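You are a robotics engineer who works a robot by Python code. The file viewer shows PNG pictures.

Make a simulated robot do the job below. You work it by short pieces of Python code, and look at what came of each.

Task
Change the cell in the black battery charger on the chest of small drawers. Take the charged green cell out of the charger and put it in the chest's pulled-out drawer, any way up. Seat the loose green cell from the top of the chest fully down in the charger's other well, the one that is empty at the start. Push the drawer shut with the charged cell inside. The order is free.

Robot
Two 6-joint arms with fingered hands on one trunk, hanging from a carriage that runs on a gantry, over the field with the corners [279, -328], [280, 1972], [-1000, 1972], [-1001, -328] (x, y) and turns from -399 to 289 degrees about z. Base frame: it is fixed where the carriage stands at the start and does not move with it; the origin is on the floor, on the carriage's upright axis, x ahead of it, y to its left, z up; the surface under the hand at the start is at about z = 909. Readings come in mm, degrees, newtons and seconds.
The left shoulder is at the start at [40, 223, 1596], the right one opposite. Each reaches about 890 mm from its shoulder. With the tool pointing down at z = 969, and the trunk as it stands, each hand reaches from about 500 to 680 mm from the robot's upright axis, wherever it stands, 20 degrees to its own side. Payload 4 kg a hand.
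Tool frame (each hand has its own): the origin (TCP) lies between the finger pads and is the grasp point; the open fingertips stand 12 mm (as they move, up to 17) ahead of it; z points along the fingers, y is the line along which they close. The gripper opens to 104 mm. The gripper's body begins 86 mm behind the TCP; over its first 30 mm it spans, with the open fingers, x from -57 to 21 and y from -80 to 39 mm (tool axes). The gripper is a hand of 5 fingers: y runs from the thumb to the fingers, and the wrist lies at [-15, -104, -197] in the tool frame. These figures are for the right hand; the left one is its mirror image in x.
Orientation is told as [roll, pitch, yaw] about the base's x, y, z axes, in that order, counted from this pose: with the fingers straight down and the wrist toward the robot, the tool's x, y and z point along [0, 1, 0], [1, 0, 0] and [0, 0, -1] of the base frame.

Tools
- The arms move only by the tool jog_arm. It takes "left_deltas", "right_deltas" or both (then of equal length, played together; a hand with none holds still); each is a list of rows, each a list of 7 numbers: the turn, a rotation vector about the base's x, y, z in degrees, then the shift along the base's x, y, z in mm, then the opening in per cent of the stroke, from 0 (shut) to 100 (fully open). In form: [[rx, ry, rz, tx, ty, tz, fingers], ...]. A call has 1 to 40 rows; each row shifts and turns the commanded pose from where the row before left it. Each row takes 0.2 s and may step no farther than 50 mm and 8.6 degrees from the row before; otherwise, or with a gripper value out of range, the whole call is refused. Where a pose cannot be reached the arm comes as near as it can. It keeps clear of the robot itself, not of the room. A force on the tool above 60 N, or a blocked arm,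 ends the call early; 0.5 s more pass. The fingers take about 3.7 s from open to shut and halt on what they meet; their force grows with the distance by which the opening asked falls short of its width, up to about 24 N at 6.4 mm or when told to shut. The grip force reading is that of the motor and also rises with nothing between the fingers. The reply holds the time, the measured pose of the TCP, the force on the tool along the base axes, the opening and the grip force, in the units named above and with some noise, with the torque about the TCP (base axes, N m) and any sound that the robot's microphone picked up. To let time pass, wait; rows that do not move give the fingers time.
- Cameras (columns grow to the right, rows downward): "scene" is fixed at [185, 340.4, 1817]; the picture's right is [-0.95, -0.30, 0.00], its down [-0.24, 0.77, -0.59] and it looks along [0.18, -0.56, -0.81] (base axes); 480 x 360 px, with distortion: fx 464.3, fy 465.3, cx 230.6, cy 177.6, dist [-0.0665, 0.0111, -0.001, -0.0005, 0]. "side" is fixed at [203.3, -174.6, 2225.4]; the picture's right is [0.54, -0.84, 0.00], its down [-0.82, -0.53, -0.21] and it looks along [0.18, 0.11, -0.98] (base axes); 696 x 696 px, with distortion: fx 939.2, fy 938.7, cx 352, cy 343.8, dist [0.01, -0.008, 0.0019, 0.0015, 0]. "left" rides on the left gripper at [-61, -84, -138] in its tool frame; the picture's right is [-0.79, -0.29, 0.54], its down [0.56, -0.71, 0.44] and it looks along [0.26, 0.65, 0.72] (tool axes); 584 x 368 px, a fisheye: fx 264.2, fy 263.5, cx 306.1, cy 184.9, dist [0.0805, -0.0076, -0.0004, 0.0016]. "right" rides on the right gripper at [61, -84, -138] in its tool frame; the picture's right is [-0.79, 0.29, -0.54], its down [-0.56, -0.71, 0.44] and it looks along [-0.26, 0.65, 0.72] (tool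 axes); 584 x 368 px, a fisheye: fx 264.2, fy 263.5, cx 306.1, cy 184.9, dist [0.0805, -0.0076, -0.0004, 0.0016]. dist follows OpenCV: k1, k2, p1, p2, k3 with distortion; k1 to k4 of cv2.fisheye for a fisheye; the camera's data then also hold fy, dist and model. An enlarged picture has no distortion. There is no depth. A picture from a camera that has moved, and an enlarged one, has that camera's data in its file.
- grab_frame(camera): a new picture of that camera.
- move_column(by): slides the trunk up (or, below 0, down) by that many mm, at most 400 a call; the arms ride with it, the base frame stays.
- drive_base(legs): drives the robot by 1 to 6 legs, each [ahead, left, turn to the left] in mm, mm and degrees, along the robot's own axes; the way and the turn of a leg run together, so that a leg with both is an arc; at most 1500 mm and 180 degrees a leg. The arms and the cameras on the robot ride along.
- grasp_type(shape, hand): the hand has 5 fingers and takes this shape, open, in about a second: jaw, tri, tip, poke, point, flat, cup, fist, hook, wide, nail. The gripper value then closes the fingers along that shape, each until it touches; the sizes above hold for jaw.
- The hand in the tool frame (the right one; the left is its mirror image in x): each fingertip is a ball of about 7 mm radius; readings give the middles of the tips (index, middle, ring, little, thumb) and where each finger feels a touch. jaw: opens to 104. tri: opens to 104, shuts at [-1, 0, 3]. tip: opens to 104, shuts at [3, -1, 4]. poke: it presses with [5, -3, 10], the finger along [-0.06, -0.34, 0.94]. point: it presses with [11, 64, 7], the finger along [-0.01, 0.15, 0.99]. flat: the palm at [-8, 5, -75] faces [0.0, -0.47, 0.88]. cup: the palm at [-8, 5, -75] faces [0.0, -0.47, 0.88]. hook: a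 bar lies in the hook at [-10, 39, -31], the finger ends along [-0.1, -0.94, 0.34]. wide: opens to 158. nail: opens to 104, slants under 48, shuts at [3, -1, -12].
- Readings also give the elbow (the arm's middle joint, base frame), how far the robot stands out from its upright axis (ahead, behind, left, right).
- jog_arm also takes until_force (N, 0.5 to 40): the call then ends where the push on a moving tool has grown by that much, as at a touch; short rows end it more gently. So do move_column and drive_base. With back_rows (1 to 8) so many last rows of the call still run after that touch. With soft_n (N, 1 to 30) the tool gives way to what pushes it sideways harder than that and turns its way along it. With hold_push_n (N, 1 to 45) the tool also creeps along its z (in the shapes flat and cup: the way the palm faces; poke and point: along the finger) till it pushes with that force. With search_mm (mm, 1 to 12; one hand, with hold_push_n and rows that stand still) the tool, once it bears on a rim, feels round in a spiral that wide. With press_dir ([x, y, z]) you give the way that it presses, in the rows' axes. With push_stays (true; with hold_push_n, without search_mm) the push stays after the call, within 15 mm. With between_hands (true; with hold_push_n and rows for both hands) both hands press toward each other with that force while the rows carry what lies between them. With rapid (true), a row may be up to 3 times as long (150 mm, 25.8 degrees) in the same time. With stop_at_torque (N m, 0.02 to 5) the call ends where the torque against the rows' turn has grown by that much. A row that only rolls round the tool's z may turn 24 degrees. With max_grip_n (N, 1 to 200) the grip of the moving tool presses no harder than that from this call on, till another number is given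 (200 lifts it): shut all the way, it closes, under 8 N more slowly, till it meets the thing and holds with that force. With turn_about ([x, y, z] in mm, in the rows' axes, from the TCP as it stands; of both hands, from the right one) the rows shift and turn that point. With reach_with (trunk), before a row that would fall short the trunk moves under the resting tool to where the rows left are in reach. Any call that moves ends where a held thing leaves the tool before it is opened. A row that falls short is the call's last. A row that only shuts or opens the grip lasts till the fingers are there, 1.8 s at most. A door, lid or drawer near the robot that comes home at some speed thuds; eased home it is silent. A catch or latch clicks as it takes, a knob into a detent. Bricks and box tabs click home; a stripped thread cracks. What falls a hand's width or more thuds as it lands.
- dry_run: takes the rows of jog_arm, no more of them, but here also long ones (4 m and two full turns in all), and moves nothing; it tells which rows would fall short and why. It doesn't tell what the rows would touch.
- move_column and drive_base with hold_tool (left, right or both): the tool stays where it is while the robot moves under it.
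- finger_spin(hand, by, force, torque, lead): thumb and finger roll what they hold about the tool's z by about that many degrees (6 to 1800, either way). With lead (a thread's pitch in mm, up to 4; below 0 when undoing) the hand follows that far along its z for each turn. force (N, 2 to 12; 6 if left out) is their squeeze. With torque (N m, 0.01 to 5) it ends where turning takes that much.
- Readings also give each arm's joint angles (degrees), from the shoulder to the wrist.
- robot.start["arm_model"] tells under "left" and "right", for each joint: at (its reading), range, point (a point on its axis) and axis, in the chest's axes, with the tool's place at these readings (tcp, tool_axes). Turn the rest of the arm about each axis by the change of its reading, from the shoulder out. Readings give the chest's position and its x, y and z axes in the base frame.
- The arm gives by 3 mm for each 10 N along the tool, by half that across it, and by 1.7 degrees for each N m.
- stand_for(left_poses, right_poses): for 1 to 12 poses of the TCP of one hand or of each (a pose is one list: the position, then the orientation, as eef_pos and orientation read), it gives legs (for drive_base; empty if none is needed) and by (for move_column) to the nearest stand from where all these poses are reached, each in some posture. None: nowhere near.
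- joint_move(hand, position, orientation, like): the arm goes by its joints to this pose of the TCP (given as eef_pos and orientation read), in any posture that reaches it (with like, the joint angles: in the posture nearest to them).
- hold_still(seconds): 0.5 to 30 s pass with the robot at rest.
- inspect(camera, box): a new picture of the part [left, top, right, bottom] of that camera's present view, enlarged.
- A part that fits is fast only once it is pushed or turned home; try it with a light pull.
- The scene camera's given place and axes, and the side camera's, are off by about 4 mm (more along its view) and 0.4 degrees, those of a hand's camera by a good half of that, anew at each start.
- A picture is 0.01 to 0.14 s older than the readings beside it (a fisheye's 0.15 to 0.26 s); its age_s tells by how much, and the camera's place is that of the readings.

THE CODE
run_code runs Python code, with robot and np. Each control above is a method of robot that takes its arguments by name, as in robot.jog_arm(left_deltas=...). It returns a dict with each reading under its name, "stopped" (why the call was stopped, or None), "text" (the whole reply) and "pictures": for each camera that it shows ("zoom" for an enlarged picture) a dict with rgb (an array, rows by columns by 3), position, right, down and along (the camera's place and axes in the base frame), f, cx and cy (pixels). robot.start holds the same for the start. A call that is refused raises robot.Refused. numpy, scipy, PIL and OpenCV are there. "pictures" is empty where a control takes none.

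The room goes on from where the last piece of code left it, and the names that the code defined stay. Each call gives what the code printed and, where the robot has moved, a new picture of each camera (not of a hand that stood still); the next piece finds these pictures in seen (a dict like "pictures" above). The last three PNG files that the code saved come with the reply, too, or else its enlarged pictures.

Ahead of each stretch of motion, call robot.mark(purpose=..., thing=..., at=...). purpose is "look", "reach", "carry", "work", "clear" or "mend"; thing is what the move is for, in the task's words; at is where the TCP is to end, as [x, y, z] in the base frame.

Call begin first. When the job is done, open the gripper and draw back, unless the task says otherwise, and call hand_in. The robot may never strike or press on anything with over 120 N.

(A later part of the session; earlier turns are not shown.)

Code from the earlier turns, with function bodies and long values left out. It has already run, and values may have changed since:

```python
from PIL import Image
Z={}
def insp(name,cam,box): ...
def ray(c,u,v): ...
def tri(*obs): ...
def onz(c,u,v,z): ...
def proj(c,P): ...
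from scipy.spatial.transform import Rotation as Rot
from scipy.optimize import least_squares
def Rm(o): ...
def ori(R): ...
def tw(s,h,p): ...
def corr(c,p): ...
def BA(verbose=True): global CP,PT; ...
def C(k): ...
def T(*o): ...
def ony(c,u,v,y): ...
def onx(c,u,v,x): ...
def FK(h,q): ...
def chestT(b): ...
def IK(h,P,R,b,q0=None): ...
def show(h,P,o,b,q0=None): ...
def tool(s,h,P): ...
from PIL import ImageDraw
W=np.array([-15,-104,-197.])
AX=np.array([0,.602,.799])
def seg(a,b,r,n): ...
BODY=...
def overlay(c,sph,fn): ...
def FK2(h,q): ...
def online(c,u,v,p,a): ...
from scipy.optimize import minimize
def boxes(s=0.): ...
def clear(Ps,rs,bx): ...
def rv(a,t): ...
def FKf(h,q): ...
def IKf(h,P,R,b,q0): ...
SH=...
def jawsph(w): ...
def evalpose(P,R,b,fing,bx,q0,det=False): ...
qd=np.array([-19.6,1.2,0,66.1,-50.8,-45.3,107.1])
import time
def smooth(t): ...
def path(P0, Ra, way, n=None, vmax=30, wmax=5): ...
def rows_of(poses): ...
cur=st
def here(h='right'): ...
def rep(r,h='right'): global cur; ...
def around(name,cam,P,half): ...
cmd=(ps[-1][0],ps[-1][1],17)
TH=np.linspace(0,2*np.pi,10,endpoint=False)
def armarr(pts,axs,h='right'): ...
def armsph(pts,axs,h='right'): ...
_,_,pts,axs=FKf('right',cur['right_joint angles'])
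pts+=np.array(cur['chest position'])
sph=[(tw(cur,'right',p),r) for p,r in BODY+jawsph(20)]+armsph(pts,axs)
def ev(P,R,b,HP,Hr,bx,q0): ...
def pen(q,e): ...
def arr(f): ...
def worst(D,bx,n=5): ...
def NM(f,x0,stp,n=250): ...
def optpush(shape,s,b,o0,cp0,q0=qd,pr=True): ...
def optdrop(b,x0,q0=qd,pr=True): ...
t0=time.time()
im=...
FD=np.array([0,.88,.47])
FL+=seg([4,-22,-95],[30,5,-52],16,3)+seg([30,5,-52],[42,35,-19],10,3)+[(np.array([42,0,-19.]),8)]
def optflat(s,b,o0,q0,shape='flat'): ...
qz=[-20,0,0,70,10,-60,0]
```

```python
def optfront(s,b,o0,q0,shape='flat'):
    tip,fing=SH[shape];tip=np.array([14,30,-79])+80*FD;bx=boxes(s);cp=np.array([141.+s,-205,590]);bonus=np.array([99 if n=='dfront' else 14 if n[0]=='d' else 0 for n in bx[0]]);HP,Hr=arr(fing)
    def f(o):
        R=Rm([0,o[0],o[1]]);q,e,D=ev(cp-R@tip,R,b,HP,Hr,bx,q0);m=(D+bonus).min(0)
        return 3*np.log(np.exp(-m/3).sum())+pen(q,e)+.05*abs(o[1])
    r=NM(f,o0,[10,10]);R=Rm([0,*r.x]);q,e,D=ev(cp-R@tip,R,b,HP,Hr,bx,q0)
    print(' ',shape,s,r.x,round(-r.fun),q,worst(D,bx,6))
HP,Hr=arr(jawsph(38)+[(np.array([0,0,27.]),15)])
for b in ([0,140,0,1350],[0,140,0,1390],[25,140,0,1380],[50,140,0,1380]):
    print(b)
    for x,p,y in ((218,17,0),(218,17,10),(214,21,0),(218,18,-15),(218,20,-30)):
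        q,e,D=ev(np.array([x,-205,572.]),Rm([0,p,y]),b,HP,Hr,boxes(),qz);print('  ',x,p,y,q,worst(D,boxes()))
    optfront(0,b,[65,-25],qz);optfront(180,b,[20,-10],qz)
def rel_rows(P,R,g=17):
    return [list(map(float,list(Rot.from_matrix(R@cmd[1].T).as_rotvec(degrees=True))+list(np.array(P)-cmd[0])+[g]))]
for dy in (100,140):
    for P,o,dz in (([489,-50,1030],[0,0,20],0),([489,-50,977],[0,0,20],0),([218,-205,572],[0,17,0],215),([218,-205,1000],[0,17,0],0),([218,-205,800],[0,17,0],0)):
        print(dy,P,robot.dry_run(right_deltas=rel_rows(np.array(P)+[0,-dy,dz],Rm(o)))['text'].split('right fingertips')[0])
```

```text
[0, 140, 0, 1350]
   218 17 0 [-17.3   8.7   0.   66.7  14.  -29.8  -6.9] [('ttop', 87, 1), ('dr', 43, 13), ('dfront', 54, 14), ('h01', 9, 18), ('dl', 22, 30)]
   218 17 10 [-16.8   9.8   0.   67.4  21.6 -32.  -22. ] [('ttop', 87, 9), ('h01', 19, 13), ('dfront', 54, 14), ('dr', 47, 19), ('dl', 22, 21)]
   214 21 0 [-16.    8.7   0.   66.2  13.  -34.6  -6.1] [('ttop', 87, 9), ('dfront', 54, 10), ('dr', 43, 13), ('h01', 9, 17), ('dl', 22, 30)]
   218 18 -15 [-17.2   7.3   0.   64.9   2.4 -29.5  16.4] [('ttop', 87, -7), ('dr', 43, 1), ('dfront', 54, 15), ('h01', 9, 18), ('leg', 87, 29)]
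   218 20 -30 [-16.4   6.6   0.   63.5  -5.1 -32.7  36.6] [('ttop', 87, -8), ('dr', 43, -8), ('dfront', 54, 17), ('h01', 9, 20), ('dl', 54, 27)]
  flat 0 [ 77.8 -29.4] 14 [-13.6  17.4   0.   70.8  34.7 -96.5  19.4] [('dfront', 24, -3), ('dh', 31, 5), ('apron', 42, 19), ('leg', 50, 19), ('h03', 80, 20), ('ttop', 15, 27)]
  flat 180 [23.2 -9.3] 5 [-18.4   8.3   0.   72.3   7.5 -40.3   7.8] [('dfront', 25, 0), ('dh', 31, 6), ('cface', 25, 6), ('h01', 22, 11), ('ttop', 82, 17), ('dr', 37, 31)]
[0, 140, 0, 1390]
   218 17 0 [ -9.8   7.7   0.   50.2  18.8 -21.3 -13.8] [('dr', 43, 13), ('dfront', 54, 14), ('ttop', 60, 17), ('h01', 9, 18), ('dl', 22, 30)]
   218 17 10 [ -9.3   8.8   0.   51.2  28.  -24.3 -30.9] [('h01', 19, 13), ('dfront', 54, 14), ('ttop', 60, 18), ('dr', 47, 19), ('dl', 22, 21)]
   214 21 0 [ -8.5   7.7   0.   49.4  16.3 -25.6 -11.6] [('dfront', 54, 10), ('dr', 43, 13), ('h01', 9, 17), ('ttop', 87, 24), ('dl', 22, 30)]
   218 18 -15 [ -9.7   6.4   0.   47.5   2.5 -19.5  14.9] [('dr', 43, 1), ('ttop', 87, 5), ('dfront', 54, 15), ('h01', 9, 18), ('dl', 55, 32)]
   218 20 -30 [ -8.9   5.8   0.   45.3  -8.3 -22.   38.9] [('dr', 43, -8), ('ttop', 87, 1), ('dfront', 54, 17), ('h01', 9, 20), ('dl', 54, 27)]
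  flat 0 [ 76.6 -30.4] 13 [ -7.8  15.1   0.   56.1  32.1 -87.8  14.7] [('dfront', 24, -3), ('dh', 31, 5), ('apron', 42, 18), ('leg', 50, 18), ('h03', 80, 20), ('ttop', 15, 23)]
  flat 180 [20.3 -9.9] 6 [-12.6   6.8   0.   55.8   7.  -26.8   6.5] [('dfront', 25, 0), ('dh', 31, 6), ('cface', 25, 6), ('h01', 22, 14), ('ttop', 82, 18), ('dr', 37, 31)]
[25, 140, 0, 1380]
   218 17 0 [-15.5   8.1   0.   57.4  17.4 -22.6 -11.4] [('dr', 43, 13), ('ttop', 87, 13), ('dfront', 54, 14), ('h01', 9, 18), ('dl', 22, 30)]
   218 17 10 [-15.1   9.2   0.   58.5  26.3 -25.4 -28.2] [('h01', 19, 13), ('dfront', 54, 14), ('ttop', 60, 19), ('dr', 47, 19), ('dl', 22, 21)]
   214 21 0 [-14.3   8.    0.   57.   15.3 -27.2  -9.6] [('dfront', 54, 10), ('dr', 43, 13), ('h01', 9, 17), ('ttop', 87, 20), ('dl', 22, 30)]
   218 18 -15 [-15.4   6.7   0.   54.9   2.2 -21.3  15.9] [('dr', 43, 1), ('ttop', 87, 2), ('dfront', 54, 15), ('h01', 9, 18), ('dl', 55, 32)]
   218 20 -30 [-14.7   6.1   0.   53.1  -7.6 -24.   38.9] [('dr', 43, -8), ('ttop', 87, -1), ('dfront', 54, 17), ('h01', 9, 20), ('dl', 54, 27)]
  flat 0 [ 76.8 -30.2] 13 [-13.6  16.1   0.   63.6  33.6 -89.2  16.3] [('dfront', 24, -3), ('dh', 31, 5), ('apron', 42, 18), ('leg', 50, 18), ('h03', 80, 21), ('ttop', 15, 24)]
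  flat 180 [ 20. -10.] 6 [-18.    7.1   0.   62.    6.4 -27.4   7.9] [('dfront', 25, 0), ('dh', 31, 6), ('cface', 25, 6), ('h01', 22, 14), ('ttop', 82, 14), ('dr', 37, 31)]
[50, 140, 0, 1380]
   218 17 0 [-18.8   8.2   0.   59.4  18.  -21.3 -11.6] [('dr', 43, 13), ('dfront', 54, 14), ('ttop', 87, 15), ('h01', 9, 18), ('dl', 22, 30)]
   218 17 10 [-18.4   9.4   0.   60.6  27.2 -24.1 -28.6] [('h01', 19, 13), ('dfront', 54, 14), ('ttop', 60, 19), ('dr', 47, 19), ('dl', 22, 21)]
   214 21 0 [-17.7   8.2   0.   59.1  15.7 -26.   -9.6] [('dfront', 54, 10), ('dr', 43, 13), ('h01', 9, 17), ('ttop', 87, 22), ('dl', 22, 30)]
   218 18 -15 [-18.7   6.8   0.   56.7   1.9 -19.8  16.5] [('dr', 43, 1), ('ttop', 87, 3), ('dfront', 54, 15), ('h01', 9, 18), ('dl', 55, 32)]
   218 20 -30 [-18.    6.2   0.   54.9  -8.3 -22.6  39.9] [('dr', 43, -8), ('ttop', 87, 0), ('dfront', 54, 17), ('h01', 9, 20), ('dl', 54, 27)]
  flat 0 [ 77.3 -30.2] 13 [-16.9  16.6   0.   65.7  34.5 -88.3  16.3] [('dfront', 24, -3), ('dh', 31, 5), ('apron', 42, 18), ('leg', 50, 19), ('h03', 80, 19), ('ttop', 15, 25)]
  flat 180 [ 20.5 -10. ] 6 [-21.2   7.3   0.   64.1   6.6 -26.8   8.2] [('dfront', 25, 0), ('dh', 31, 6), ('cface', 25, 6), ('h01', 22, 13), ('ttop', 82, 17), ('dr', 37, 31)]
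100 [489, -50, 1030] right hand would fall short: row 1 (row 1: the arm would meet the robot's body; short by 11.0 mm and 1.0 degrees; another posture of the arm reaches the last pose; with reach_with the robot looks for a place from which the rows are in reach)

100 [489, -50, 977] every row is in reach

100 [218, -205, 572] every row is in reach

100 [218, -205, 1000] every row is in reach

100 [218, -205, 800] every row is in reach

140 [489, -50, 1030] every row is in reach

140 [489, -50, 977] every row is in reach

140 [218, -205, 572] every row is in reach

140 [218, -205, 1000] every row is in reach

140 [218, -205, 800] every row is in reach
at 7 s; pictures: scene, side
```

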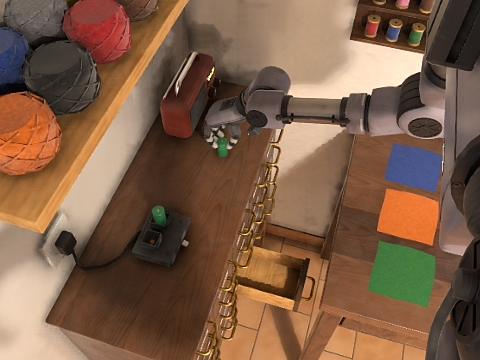

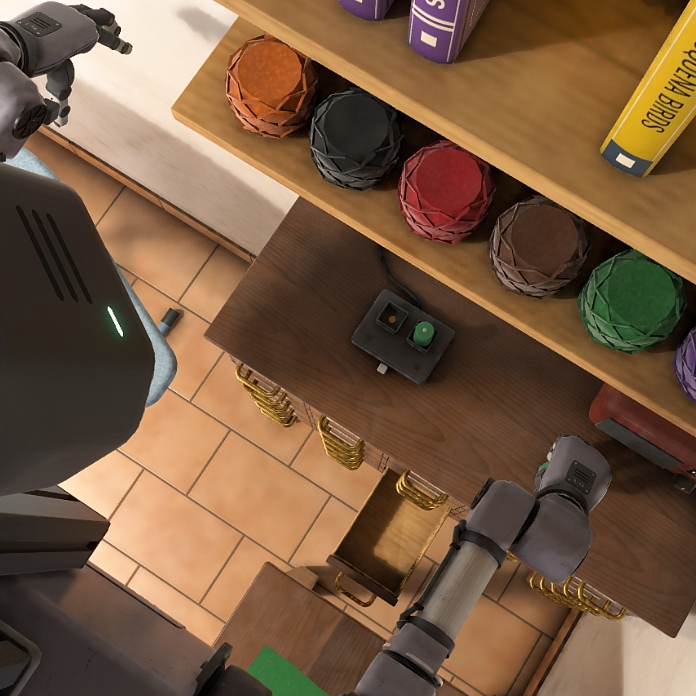

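```python
robot.mark(purpose='carry',thing='loose green cell to the empty well',at=[488,-51,978])
ps=path((cmd[0],14),cmd[1],[([428,-343,975],Rm([0,0,0]),14),([450,-285,1032],Rm([0,0,9]),14),([488,-196,1050],Rm([0,0,20]),14)],vmax=25)
rep(robot.jog_arm(right_deltas=rows_of(ps)));cmd=ps[-1]
if cur['stopped'] is None and cur['right_finger_force']>3:
    rep(robot.drive_base(legs=[[0,145,0]]));cmd=(cmd[0]+[0,145,0],cmd[1],cmd[2])
    print(cur['text'][:300])
s3=cur
around('right_3c','right',[489,-52,990],60);around('scene_3c','scene',[489,-60,990],40);around('side_3c','side',[489,-60,990],80)
for k in ('right_3c','scene_3c'): print(k,[proj(C(k),p) for p in ([505.5,-35.5,957],[505.5,-68.5,957],[472.5,-68.5,957],[472.5,-35.5,957],PT['contact'],PT['ctop'],PT['led1'])])
```

```text
stopped None t 10.1
  eef_pos [487.6, -195.8, 1051.4]
  orientation [-0.1, 0.1, 20.2]
  wrist_force [0.4, -0.7, 0.6]
  ft_torque [0.0, -0.01, 0.02]
  grip_width 17.2
  finger_force 9.5
  fingertips [[6.6, 15.3, 3.8], [-9.8, 17.6, 3.9], [-26.6, 10.4, -0.3], [-45.5, 11.8, -12.4], [0.2, -17.2, 3.1]]
  joint angles [2.3, -6.3, 0.0, 94.8, 7.4, -62.6, -23.4]
  elbow [86.0, -185.3, 1255.3]
  {'right_touch': [[4.5, 11.3, 3.9], [-8.2, 12.8, 3.6], None, None, [-1.8, -10.7, 3.2]], "right joints allow a turn about the tool's z of": [10.0, -160.0]} [-0.9, -0.7, 1595.3] [-4.3, 1.5, -0.1] [563.0, 94.0, 450.0, 290.0]
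stopped None t 11.7
  eef_pos [487.5, -52.0, 1050.7]
  orientation [-0.1, 0.1, 20.2]
  wrist_force [-0.1, 0.1, -1.3]
  ft_torque [0.0, 0.0, -0.01]
  grip_width 18.2
  finger_force 14.1
  fingertips [[7.3, 15.4, 4.2], [-9.8, 17.6, 3.9], [-26.6, 10.4, -0.3], [-45.5, 11.8, -12.4], [0.0, -15.9, 2.3]]
  joint angles [2.2, -6.3, 0.0, 94.8, 7.5, -62.6, -23.3]
  elbow [84.9, -41.3, 1258.9]
  {'right_touch': [[4.2, 11.2, 3.8], [-7.6, 12.5, 3.7], None, None, [0.3, -11.3, 3.4]]} [-0.0, 145.0, 1596.1] [-2.4, 143.6, 0.0] [563.0, 94.0, 450.0, 290.0]
time_s: 11.7
left_eef_pos: [487.1, 531.2, 1190.4]
left_orientation: [-0.1, 0.1, -0.1]
left_wrist_force: [0.7, -0.4, -0.5]
left_ft_torque: [-0.01, 0.0, -0.03]
left_grip_width: 103.6
left_finger_force: 0.1
left_shape: jaw
left_fingertips: [[-11.1, 57.9, 3.0], [10.2, 58.6, 3.5], [30.6, 59.1, 0.0], [55.
right_3c 4.31 times; it has an f, cx and cy of its own (584, 584, 3)
scene_3c 4.45 times; it has an f, cx and cy of its own (358, 480, 3)
side_3c 4.35 times; it has an f, cx and cy of its own (696, 696, 3)
right_3c [array([243.3, 196.5]), array([340.3, 311.4]), array([235.1, 426.4]), array([127.9, 300.1]), array([207.3, 320.7]), array([474. , 469.4]), array([ 12.6, 405.9])]
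scene_3c [array([212.2, 240.5]), array([240.5, 181.4]), array([304.8, 199.5]), array([277.6, 259.4]), array([263.6, 238.6]), array([290. ,  97.8]), array([329.6, 288.1])]
at 12 s; pictures: scene, right, left, side, 065_zoom.png, 067_zoom.png, 069_zoom.png
```

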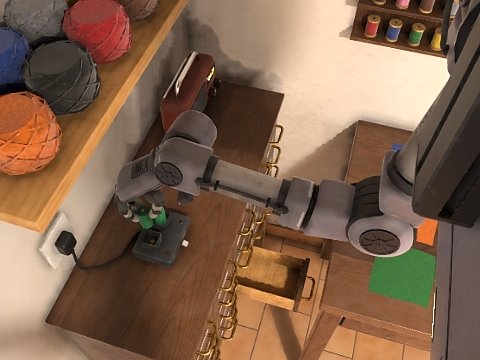

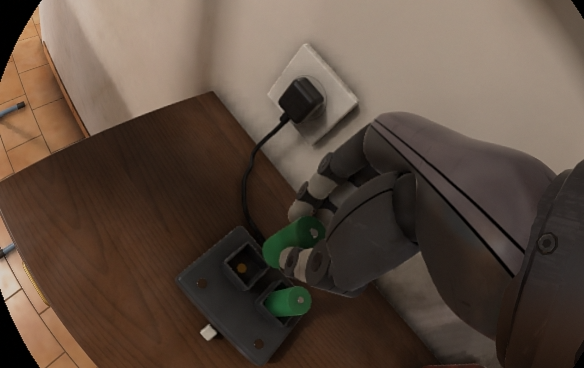

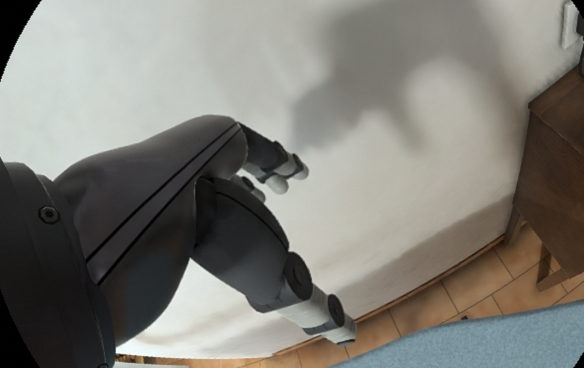

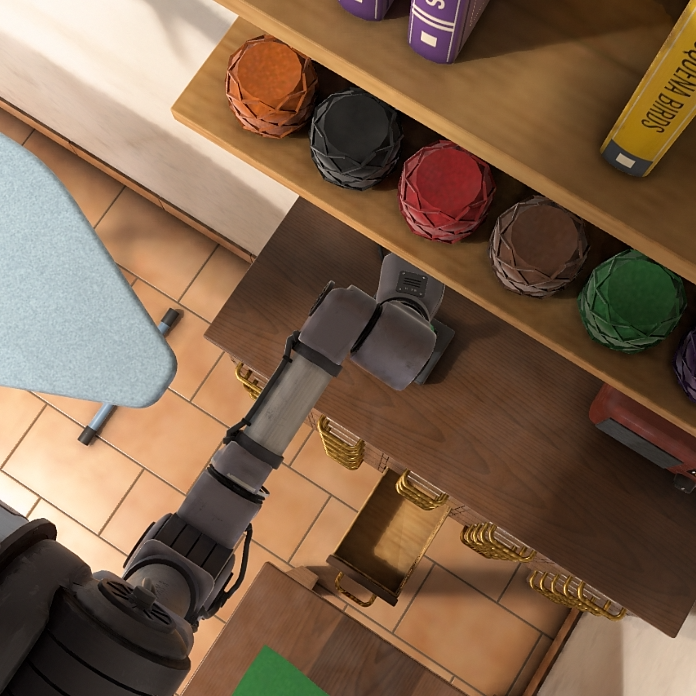

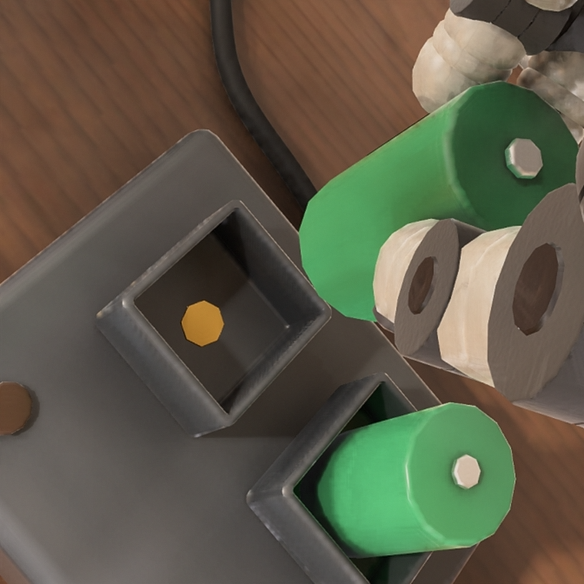

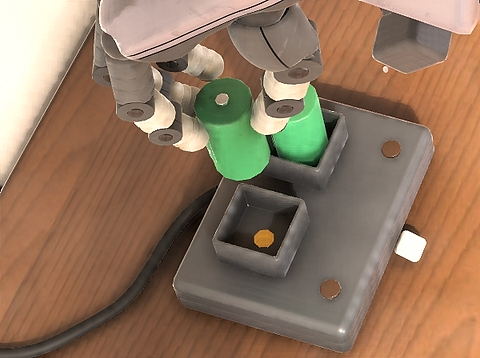

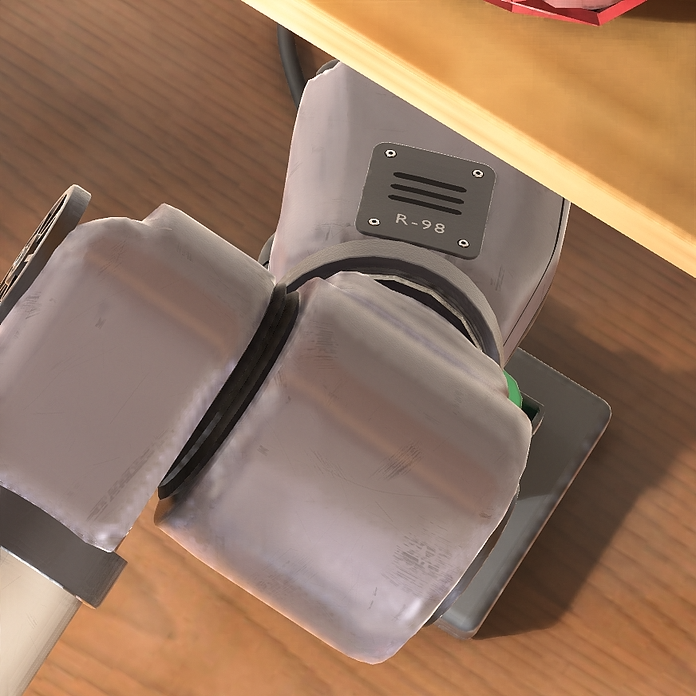

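```python
print('nub',T(('right_3c',524,158),('scene_3c',222,99)))
print('contact',T(('right_3c',203,323),('scene_3c',263.5,238)), onz(C('right_3c'),203,323,939.3),'ctop',onz(C('right_3c'),467,471,988.8))
print('rim',[onz(C('right_3c'),*p,957) for p in [(236,207),(325,313),(228,416),(133,299)]])
def cyl(c,top,bot,r=13):
    ax=np.array(top,float)-bot;ax/=np.linalg.norm(ax);e1=np.cross(ax,[1,0,0]);e1/=np.linalg.norm(e1);e2=np.cross(ax,e1)
    t=np.linspace(0,2*np.pi,49)
    return [[tuple(proj(c,np.array(p)+r*(np.cos(a)*e1+np.sin(a)*e2))) for a in t] for p in (top,bot)]
def drawc(k,L,fn,sc=1):
    im=Image.fromarray(Z[k]['rgb']);im=im.resize((im.width*sc,im.height*sc),Image.BICUBIC);d=ImageDraw.Draw(im)
    for l in L: d.line([((u+.5)*sc-.5,(v+.5)*sc-.5) for u,v in l],fill=(255,0,255))
    im.save(fn)
nub=T(('right_3c',524,158),('scene_3c',222,99))[0]
for k,f,s in (('right_3c','o1.png',1),('scene_3c','o2.png',2)): drawc(k,cyl(C(k),nub-[0,0,1.5],nub-[0,0,50]),f,s)
```

```text
nub (array([ 490.2,  -53.3, 1060.8]), [0.6, 0.6])
contact (array([488.3, -51.2, 940.1]), [0.6, 0.6]) [488.  -51.2 939.3] ctop [ 488.1 -100.8  988.8]
rim [array([502.6, -36.1, 957. ]), array([502.5, -66.2, 957. ]), array([472.8, -66. , 957. ]), array([473.4, -36. , 957. ])]
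at 12 s; pictures: o1.png, o2.png
```

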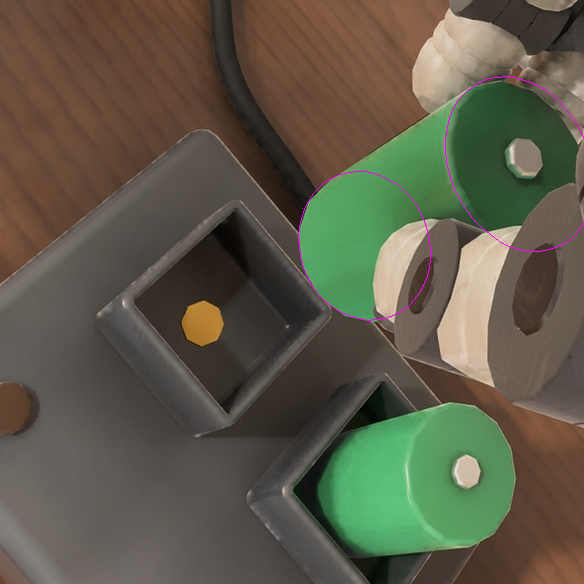

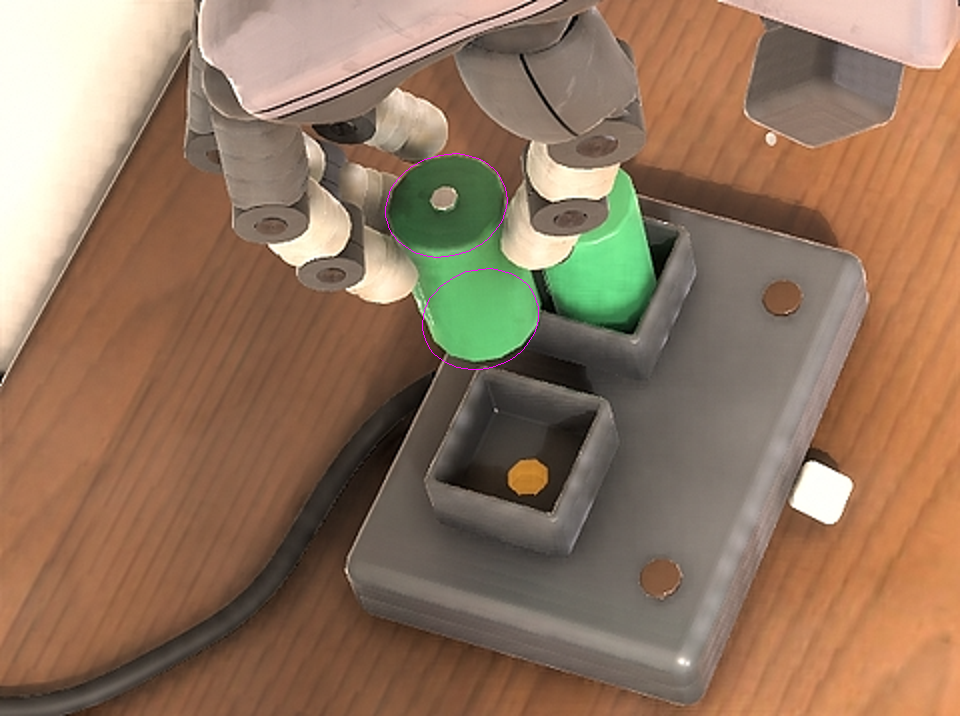

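```python
ps=path((cmd[0],14),cmd[1],[(cmd[0]+[-1.5,2.3,-50],cmd[1],14)],n=5)
rep(robot.jog_arm(right_deltas=rows_of(ps)));cmd=ps[-1];print(cmd[0])
around('right_4c','right',[489,-52,975],55);around('scene_4c','scene',[489,-60,975],30)
```

```text
stopped None t 13.0
  eef_pos [486.9, -48.6, 1000.8]
  orientation [0.0, 0.1, 20.2]
  wrist_force [-1.1, -0.2, -0.1]
  ft_torque [0.01, -0.01, 0.0]
  grip_width 18.2
  finger_force 14.0
  fingertips [[7.3, 15.4, 4.2], [-9.8, 17.6, 3.9], [-26.6, 10.4, -0.3], [-45.5, 11.8, -12.4], [0.0, -15.9, 2.3]]
  joint angles [2.8, -5.7, 0.0, 85.1, 8.8, -53.5, -24.8]
  elbow [85.6, -39.7, 1257.4]
  {'right_touch': [[4.0, 12.5, 4.2], [-8.0, 13.3, 4.6], None, None, [0.3, -11.1, 2.5]], "right joints allow a turn about the tool's z of": [20.0, -110.0]} [-0.5, 144.8, 1597.1] [-0.5, 143.7, -0.2] [563.0, 94.0, 450.0, 289.0]
[ 486.5  -48.7 1000. ]
right_4c 4.88 times; it has an f, cx and cy of its own (584, 584, 3)
scene_4c 5.94 times; it has an f, cx and cy of its own (358, 480, 3)
at 13 s; pictures: scene, right, side, 073_zoom.png, 075_zoom.png
```

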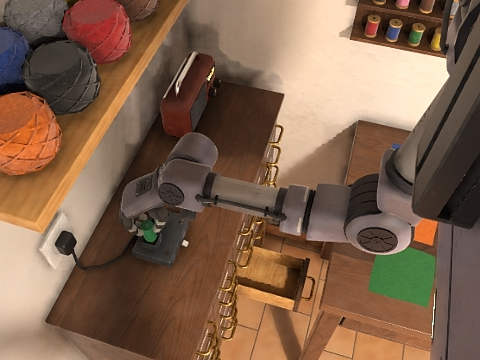

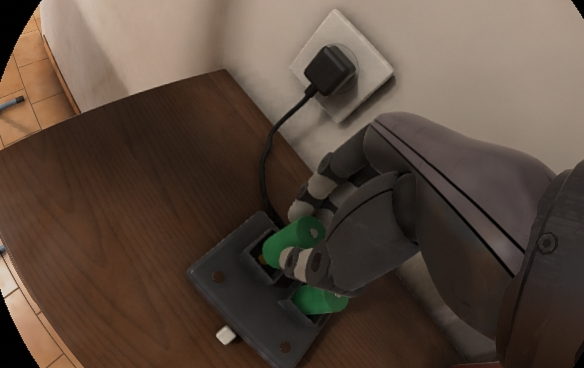

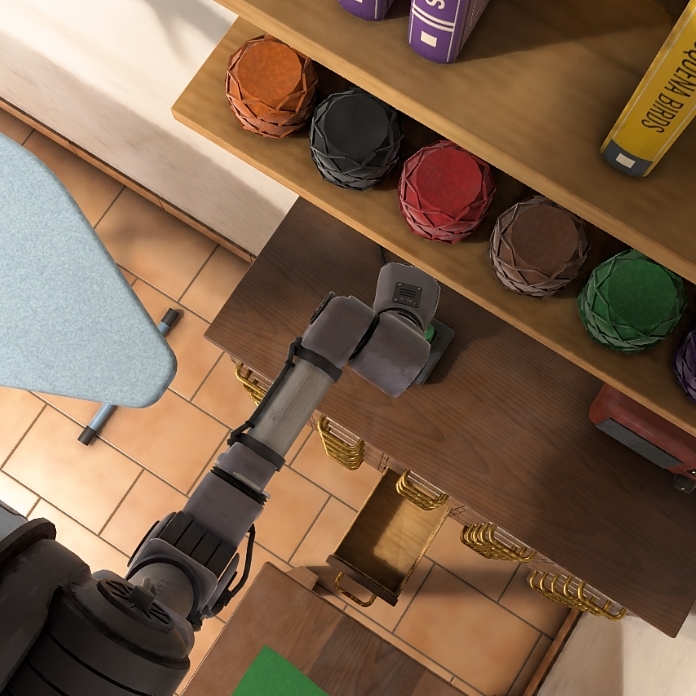

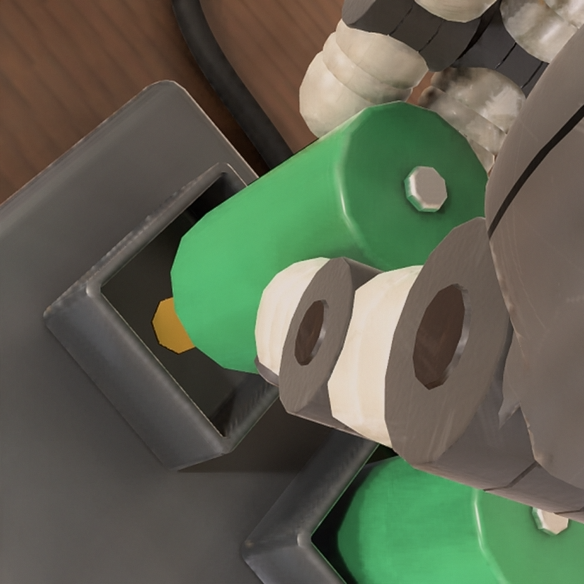

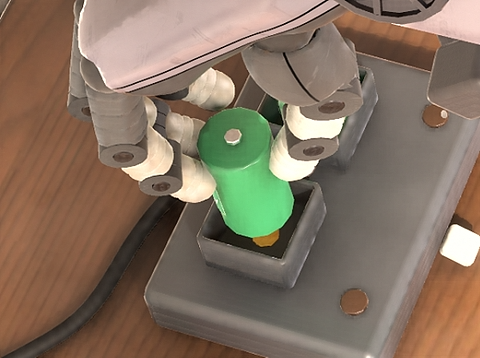

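```python
cr,cs=C('right_4c'),C('scene_4c')
print('nub',T(('right_4c',428,188),('scene_4c',232,135)))
print('rim corners',T(('right_4c',100,290),('scene_4c',282,259)),T(('right_4c',223,440),('scene_4c',315,185)),onz(cr,100,290,957),onz(cr,223,440,957),onz(cr,224,171,957))
print('contact',onz(cr,178,325,939.3),onz(cs,265,234,939.3))
pr=[(182,237),(171,272),(174,310),(194,345),(223,368),(250,372)];psn=[(224,223),(237,234),(254,238),(271,234),(285,225),(293,210)]
def res(x):
    r=[]
    for c,pp in ((cr,pr),(cs,psn)):
        for p in pp:
            o,d=ray(c,*p);Q=o+d*(x[2]-o[2])/d[2];r.append(np.linalg.norm(Q[:2]-x[:2])-13)
    return r
s=least_squares(res,[489,-52,962]);print(s.x,np.array(s.fun))
```

```text
nub (array([ 489.3,  -50.3, 1012. ]), [0.1, 0.1])
rim corners (array([472.5, -35.7, 958.8]), [0.5, 0.5]) (array([471.1, -64. , 962.3]), [1.1, 1.1]) [472.9 -35.6 957. ] [472.4 -64.6 957. ] [502.5 -35.3 957. ]
contact [487.7 -50.4 939.3] [489.3 -51.9 939.3]
[487.4 -50.  965.5] [-0.1 -0.1  0.1 -0.   0.1 -0.3 -0.  -0.1  0.1 -0.   0.2 -0.1]
at 13 s; pictures: none, as the robot has not moved
```

```python
rows=[[0,0,0,-.4,-.4,-3,14]]+[[0,0,0,0,0,-d,14] for d in (3,4,4,4,3,2,1.5,1.5,1.5,1)]
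rep(robot.jog_arm(right_deltas=rows,until_force=4))
around('right_5c','right',[489,-62,965],70);around('scene_5c','scene',[489,-70,970],30)
print(proj(C('scene_5c'),[489.1,-51.5,988.8]))
```

```text
stopped stopped in row 5 (right hand): the force on the tool changed by as much as was asked; the commanded pose now lies on the row's line, as far along as the tool got t 14.4
  eef_pos [486.2, -48.2, 992.2]
  orientation [0.0, 0.1, 20.2]
  wrist_force [-0.8, -1.0, -0.1]
  ft_torque [0.01, 0.01, -0.02]
  grip_width 18.2
  finger_force 13.2
  fingertips [[7.3, 15.4, 4.2], [-9.8, 17.6, 3.9], [-26.6, 10.4, -0.3], [-45.5, 11.8, -12.4], [-1.8, -16.7, 2.4]]
  joint angles [2.9, -5.5, 0.0, 83.4, 9.2, -52.0, -25.1]
  elbow [87.3, -45.1, 1253.1]
  {'right_touch': [[3.8, 10.1, 4.1], [-7.7, 12.9, 4.3], None, None, [-0.6, -11.9, 2.9]], "right joints allow a turn about the tool's z of": [20.0, -100.0], 'stopped in row 5 (right hand)': "the force on the tool changed by as much as was asked; the commanded pose now lies on the row's line, as far along as the tool got"} [-0.5, 144.8, 1597.0] [-0.5, 143.6, -0.2] [563.0, 94.0, 450.0, 289.0]
right_5c 3.73 times; it has an f, cx and cy of its own (584, 584, 3)
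scene_5c 5.94 times; it has an f, cx and cy of its own (358, 480, 3)
[232.3 185. ]
at 14 s; pictures: scene, right, side, 079_zoom.png, 081_zoom.png
```

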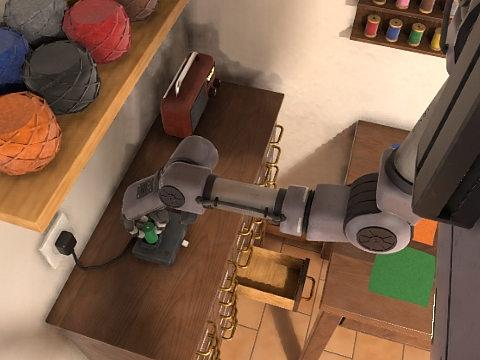

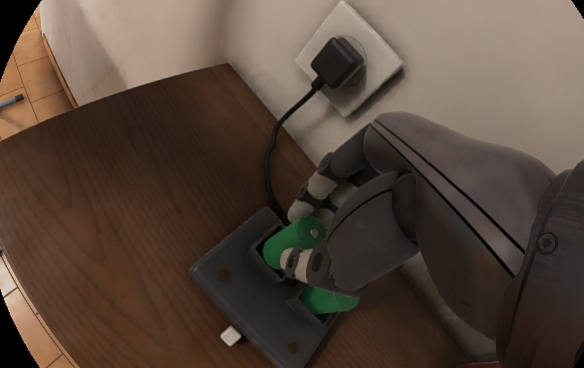

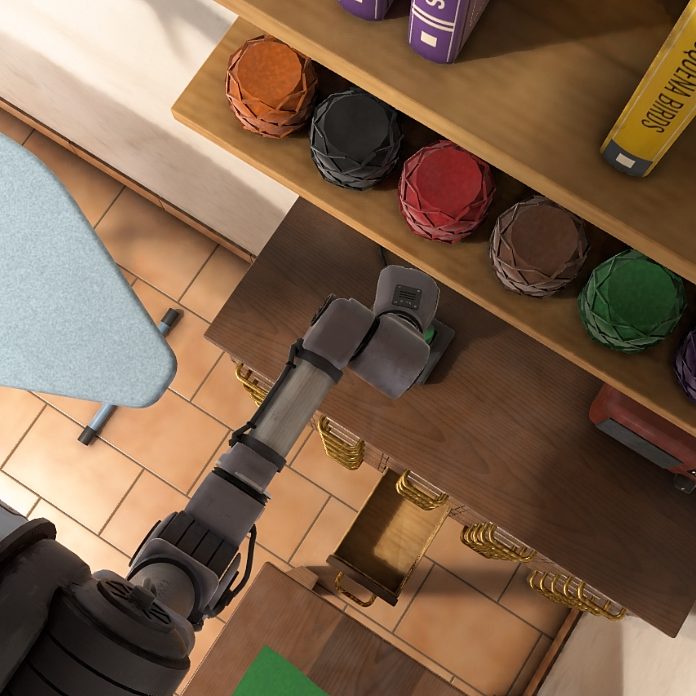

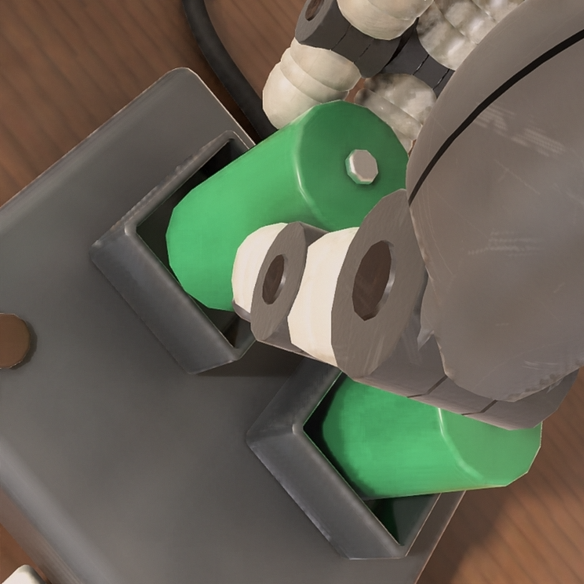

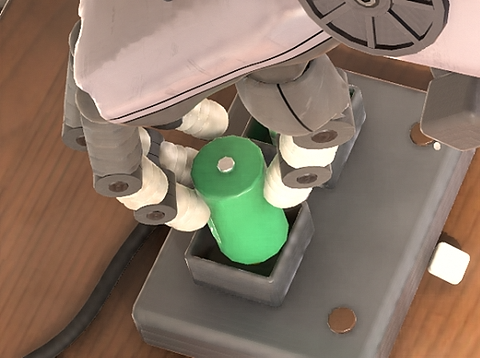

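```python
print(cur['text'][-700:])
around('right_5d','right',[489,-52,957],36);around('scene_5d','scene',[489,-52,965],17)
for k,f,s in (('right_5d','o1.png',2),('scene_5d','o2.png',2)):
    im=Image.fromarray((255*(Z[k]['rgb']/255.)**.7).astype('uint8'));im.resize((im.width*s,im.height*s),Image.BICUBIC).save(f)
```

```text
.6, 3.9], [-26.6, 10.4, -0.3], [-45.5, 11.8, -12.4], [-1.8, -16.7, 2.4]]
right_touch: [[3.8, 10.1, 4.1], [-7.7, 12.9, 4.3], -, -, [-0.6, -11.9, 2.9]]
right_joint angles: [2.9, -5.5, 0.0, 83.4, 9.2, -52.0, -25.1]
right_elbow: [87.3, -45.1, 1253.1]
right joints allow a turn about the tool's z of: [20.0, -100.0]
trunk travel left (down, up): [-769.0, 31.0]
robot x, y, heading: [-0.5, 143.6, -0.2]
stands out: [563.0, 94.0, 450.0, 289.0]
chest position: [-0.5, 144.8, 1597.0]
chest axes: [[1.0, 0.0, 0.0], [0.0, 1.0, 0.0], [0.0, 0.0, 1.0]]
stopped in row 5 (right hand): the force on the tool changed by as much as was asked; the commanded pose now lies on the row's line, as far along as the tool got
right_5d 7.51 times; it has an f, cx and cy of its own (584, 584, 3)
scene_5d 10.46 times; it has an f, cx and cy of its own (358, 480, 3)
at 14 s; pictures: o1.png, o2.png
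```

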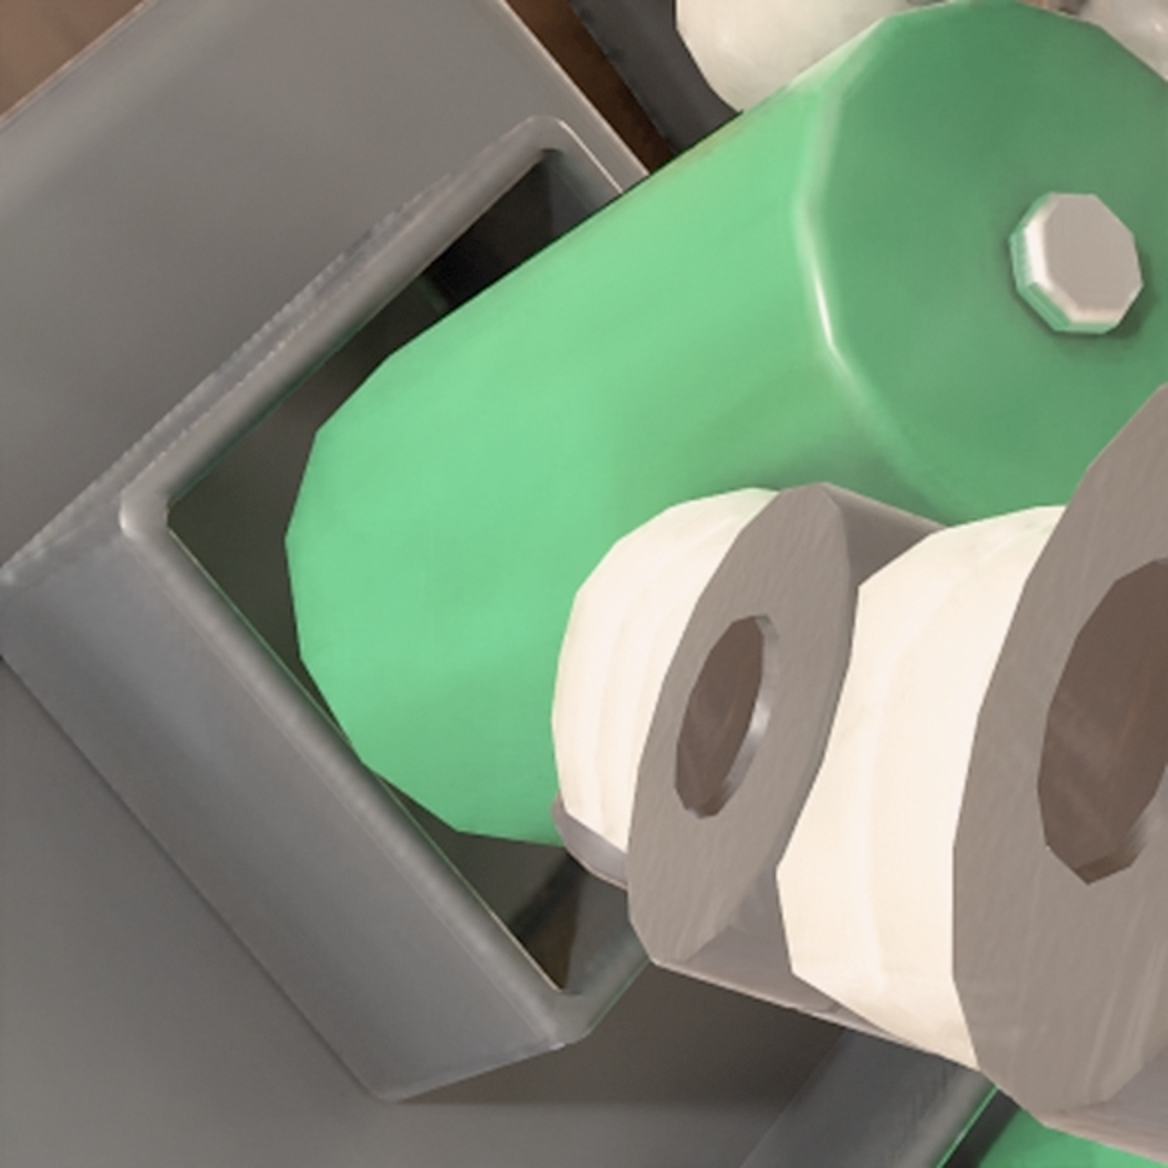

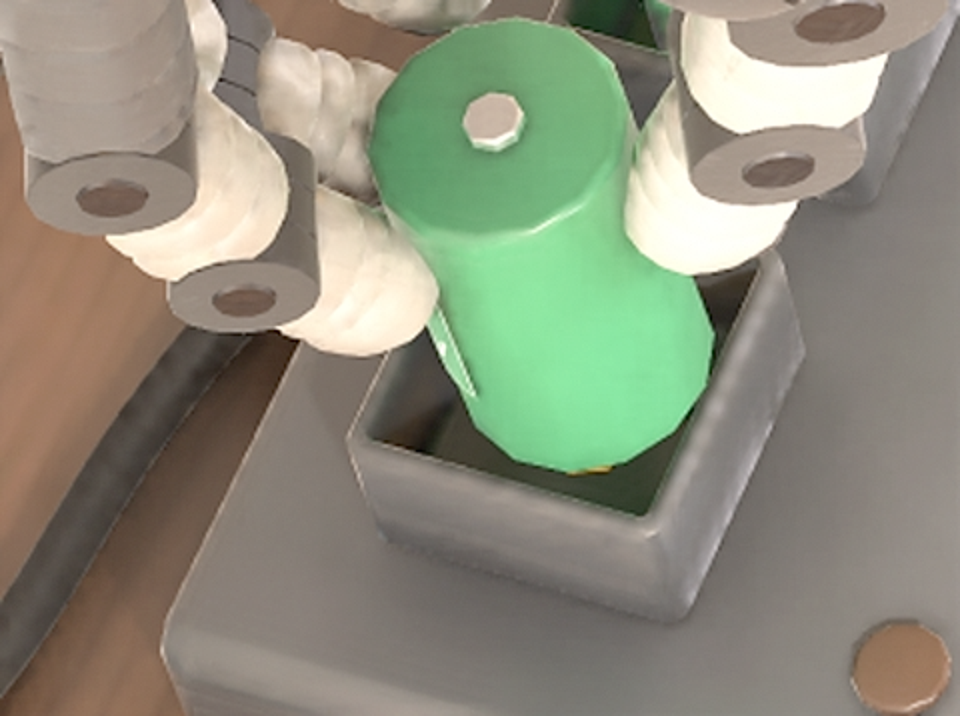

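```python
cr,cs=C('right_5d'),C('scene_5d')
h=lambda L:[(u/2-.25,v/2-.25) for u,v in L]
pr=h([(392,352),(317,431),(285,543),(301,660),(362,764),(459,830)]);psn=h([(476,429),(511,456),(561,471),(617,464),(670,436),(704,392),(715,341),(696,282)])
for c,pp,cc in ((cr,pr,h([(163,512),(545,146),(566,997)])),(cs,psn,h([(362,437),(645,517),(763,255)]))):
    Q=np.array([onz(c,*p,957)[:2] for p in pp]);s=least_squares(lambda x:np.linalg.norm(Q-x[:2],axis=1)-x[2],[489,-51,13])
    print('foot',s.x,'rim',[onz(c,*p,957)[:2] for p in cc])
print(T(('right_5d',542,128.5),('scene_5d',246,59)))
s=least_squares(res,[489,-52,962]);print(s.x,np.array(s.fun))
```

```text
foot [485.5 -50.4  12.6] rim [array([473.3, -36. ]), array([502.7, -35.8]), array([473.1, -65.7])]
foot [486.7 -51.6  13.1] rim [array([504.2, -36.4]), array([473.8, -36.5]), array([474. , -67.2])]
(array([ 488.7,  -50.8, 1003.3]), [0.5, 0.5])
[485.8 -50.8 958. ] [-0.   0.3  0.5  0.6  0.5  0.2  0.1 -0.2 -0.3 -0.5 -0.5 -0.5 -0.4  0.1]
at 14 s; pictures: none, as the robot has not moved
```

```python
rows=[[0,-1.3,0,.4,-.2,.8,14],[0,-1.2,0,.4,-.1,0,14]]+[[0,0,0,0,0,-d,14] for d in (1,2,3,3,3,3,2,1.5,1.5,1,1,1)]
rep(robot.jog_arm(right_deltas=rows,until_force=4))
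around('right_6c','right',[489,-62,965],70);around('scene_6c','scene',[489,-70,970],30)
print(proj(C('scene_6c'),[489.1,-51.5,988.8]),proj(C('right_6c'),[488.1,-50.8,988.8]))
```

```text
stopped stopped in row 11 (right hand): the force on the tool changed by as much as was asked; the commanded pose now lies on the row's line, as far along as the tool got t 17.2
  eef_pos [487.2, -50.0, 975.3]
  orientation [-1.0, -1.9, 20.3]
  wrist_force [-0.3, 0.3, 0.2]
  ft_torque [0.03, 0.0, -0.02]
  grip_width 18.2
  finger_force 13.9
  fingertips [[7.3, 15.4, 4.2], [-9.8, 17.6, 3.9], [-26.6, 10.4, -0.3], [-45.5, 11.8, -12.4], [0.1, -17.6, 3.0]]
  joint angles [2.5, -5.2, 0.0, 80.5, 10.5, -46.4, -26.8]
  elbow [85.3, -50.4, 1255.0]
  {'right_touch': [[3.4, 11.0, 3.2], [-7.7, 11.1, 3.9], None, None, [-0.2, -11.9, 3.0]], "right joints allow a turn about the tool's z of": [20.0, -100.0], 'stopped in row 11 (right hand)': "the force on the tool changed by as much as was asked; the commanded pose now lies on the row's line, as far along as the tool got"} [-0.5, 144.7, 1597.0] [-0.5, 143.7, -0.2] [563.0, 94.0, 450.0, 291.0]
right_6c 3.80 times; it has an f, cx and cy of its own (584, 584, 3)
scene_6c 5.94 times; it has an f, cx and cy of its own (358, 480, 3)
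[232.3 185. ] [326.4 180.1]
at 17 s; pictures: scene, right, side, 089_zoom.png, 091_zoom.png
```

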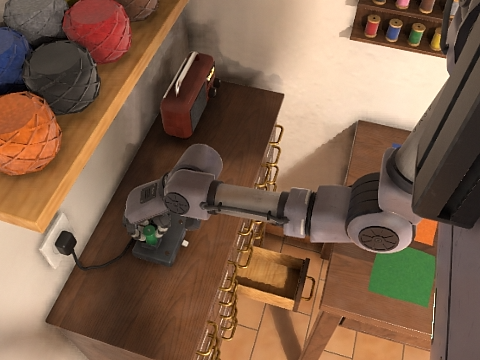

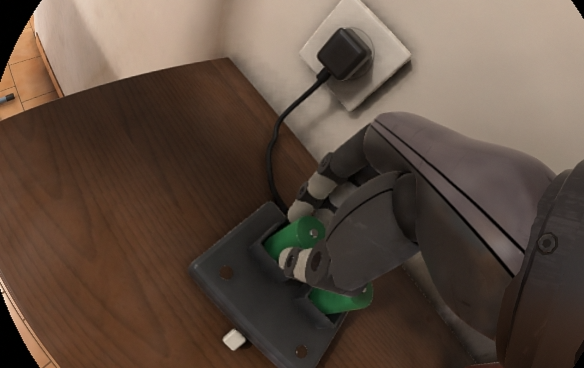

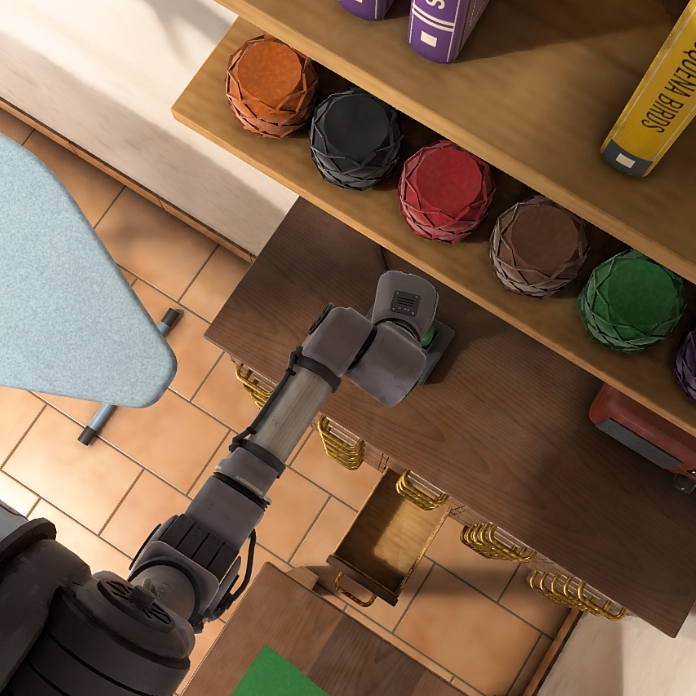

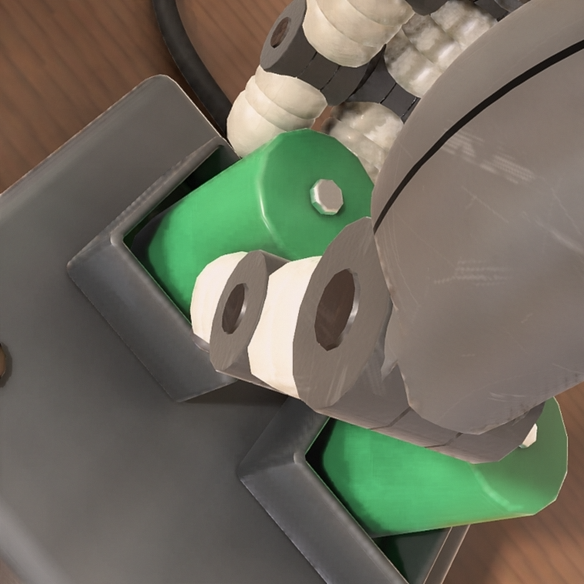

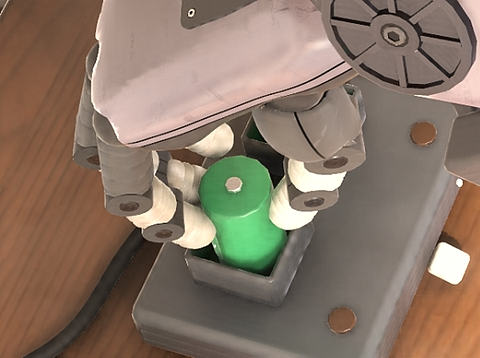

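```python
print(T(('right_6c',327,197),('scene_6c',234,184)))
P,R=here()
robot.mark(purpose='clear',thing='loose green cell, seated in the well',at=[487,-50,976])
rep(robot.jog_arm(right_deltas=[[0,0,0,0,0,0,46]]))
robot.mark(purpose='reach',thing='charged green cell',at=[488,-100,977])
ps=path((P,50),R,[([488.5,-68,980],Rm([0,3,7]),56),([488.3,-99.8,977],Rm([0,8,0]),50)],n=7)
rep(robot.jog_arm(right_deltas=rows_of(ps)));cmd=ps[-1]
around('right_7c','right',[489,-85,975],70);around('scene_7c','scene',[489,-80,970],30)
print(proj(C('scene_7c'),PT['ctop']),proj(C('right_7c'),PT['ctop']))
```

```text
(array([490.3, -54.1, 983.9]), [0.2, 0.2])
stopped None t 18.8
  eef_pos [486.4, -49.5, 977.2]
  orientation [-1.0, -1.9, 20.3]
  wrist_force [0.3, 0.4, 0.5]
  ft_torque [-0.01, 0.02, 0.02]
  grip_width 45.8
  finger_force 0.0
  fingertips [[8.5, 30.6, 4.2], [-10.2, 31.3, 3.8], [-28.6, 30.6, -0.1], [-50.3, 31.3, -12.3], [-0.4, -32.1, 1.9]]
  joint angles [2.4, -5.3, 0.0, 80.5, 10.3, -46.4, -26.8]
  elbow [85.3, -45.8, 1257.5]
  {'left_mean force': [0.13, 0.18, 0.1], 'right_mean force': [0.11, 0.07, 0.49], "right joints allow a turn about the tool's z of": [20.0, -100.0]} [-0.5, 144.8, 1597.1] [-0.5, 143.7, -0.2] [563.0, 94.0, 450.0, 290.0]
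stopped None t 20.6
  eef_pos [488.2, -99.8, 977.1]
  orientation [0.0, 7.6, 0.1]
  wrist_force [0.2, -0.1, 0.2]
  ft_torque [0.01, 0.04, 0.03]
  grip_width 52.0
  finger_force 0.0
  fingertips [[8.5, 32.9, 3.8], [-10.2, 34.0, 3.8], [-29.0, 33.1, 0.1], [-50.8, 34.3, -12.9], [0.6, -34.3, 3.1]]
  joint angles [6.2, -3.3, 0.0, 76.1, -3.8, -52.9, 0.9]
  elbow [107.1, -59.0, 1257.2]
  {"right joints allow a turn about the tool's z of": [50.0, -90.0]} [-0.5, 144.8, 1597.1] [-0.5, 143.7, -0.2] [563.0, 94.0, 450.0, 307.0]
right_7c 3.86 times; it has an f, cx and cy of its own (584, 584, 3)
scene_7c 5.94 times; it has an f, cx and cy of its own (358, 480, 3)
[276.4  89.2] [423.5 309.3]
at 21 s; pictures: scene, right, side, 096_zoom.png, 098_zoom.png
```

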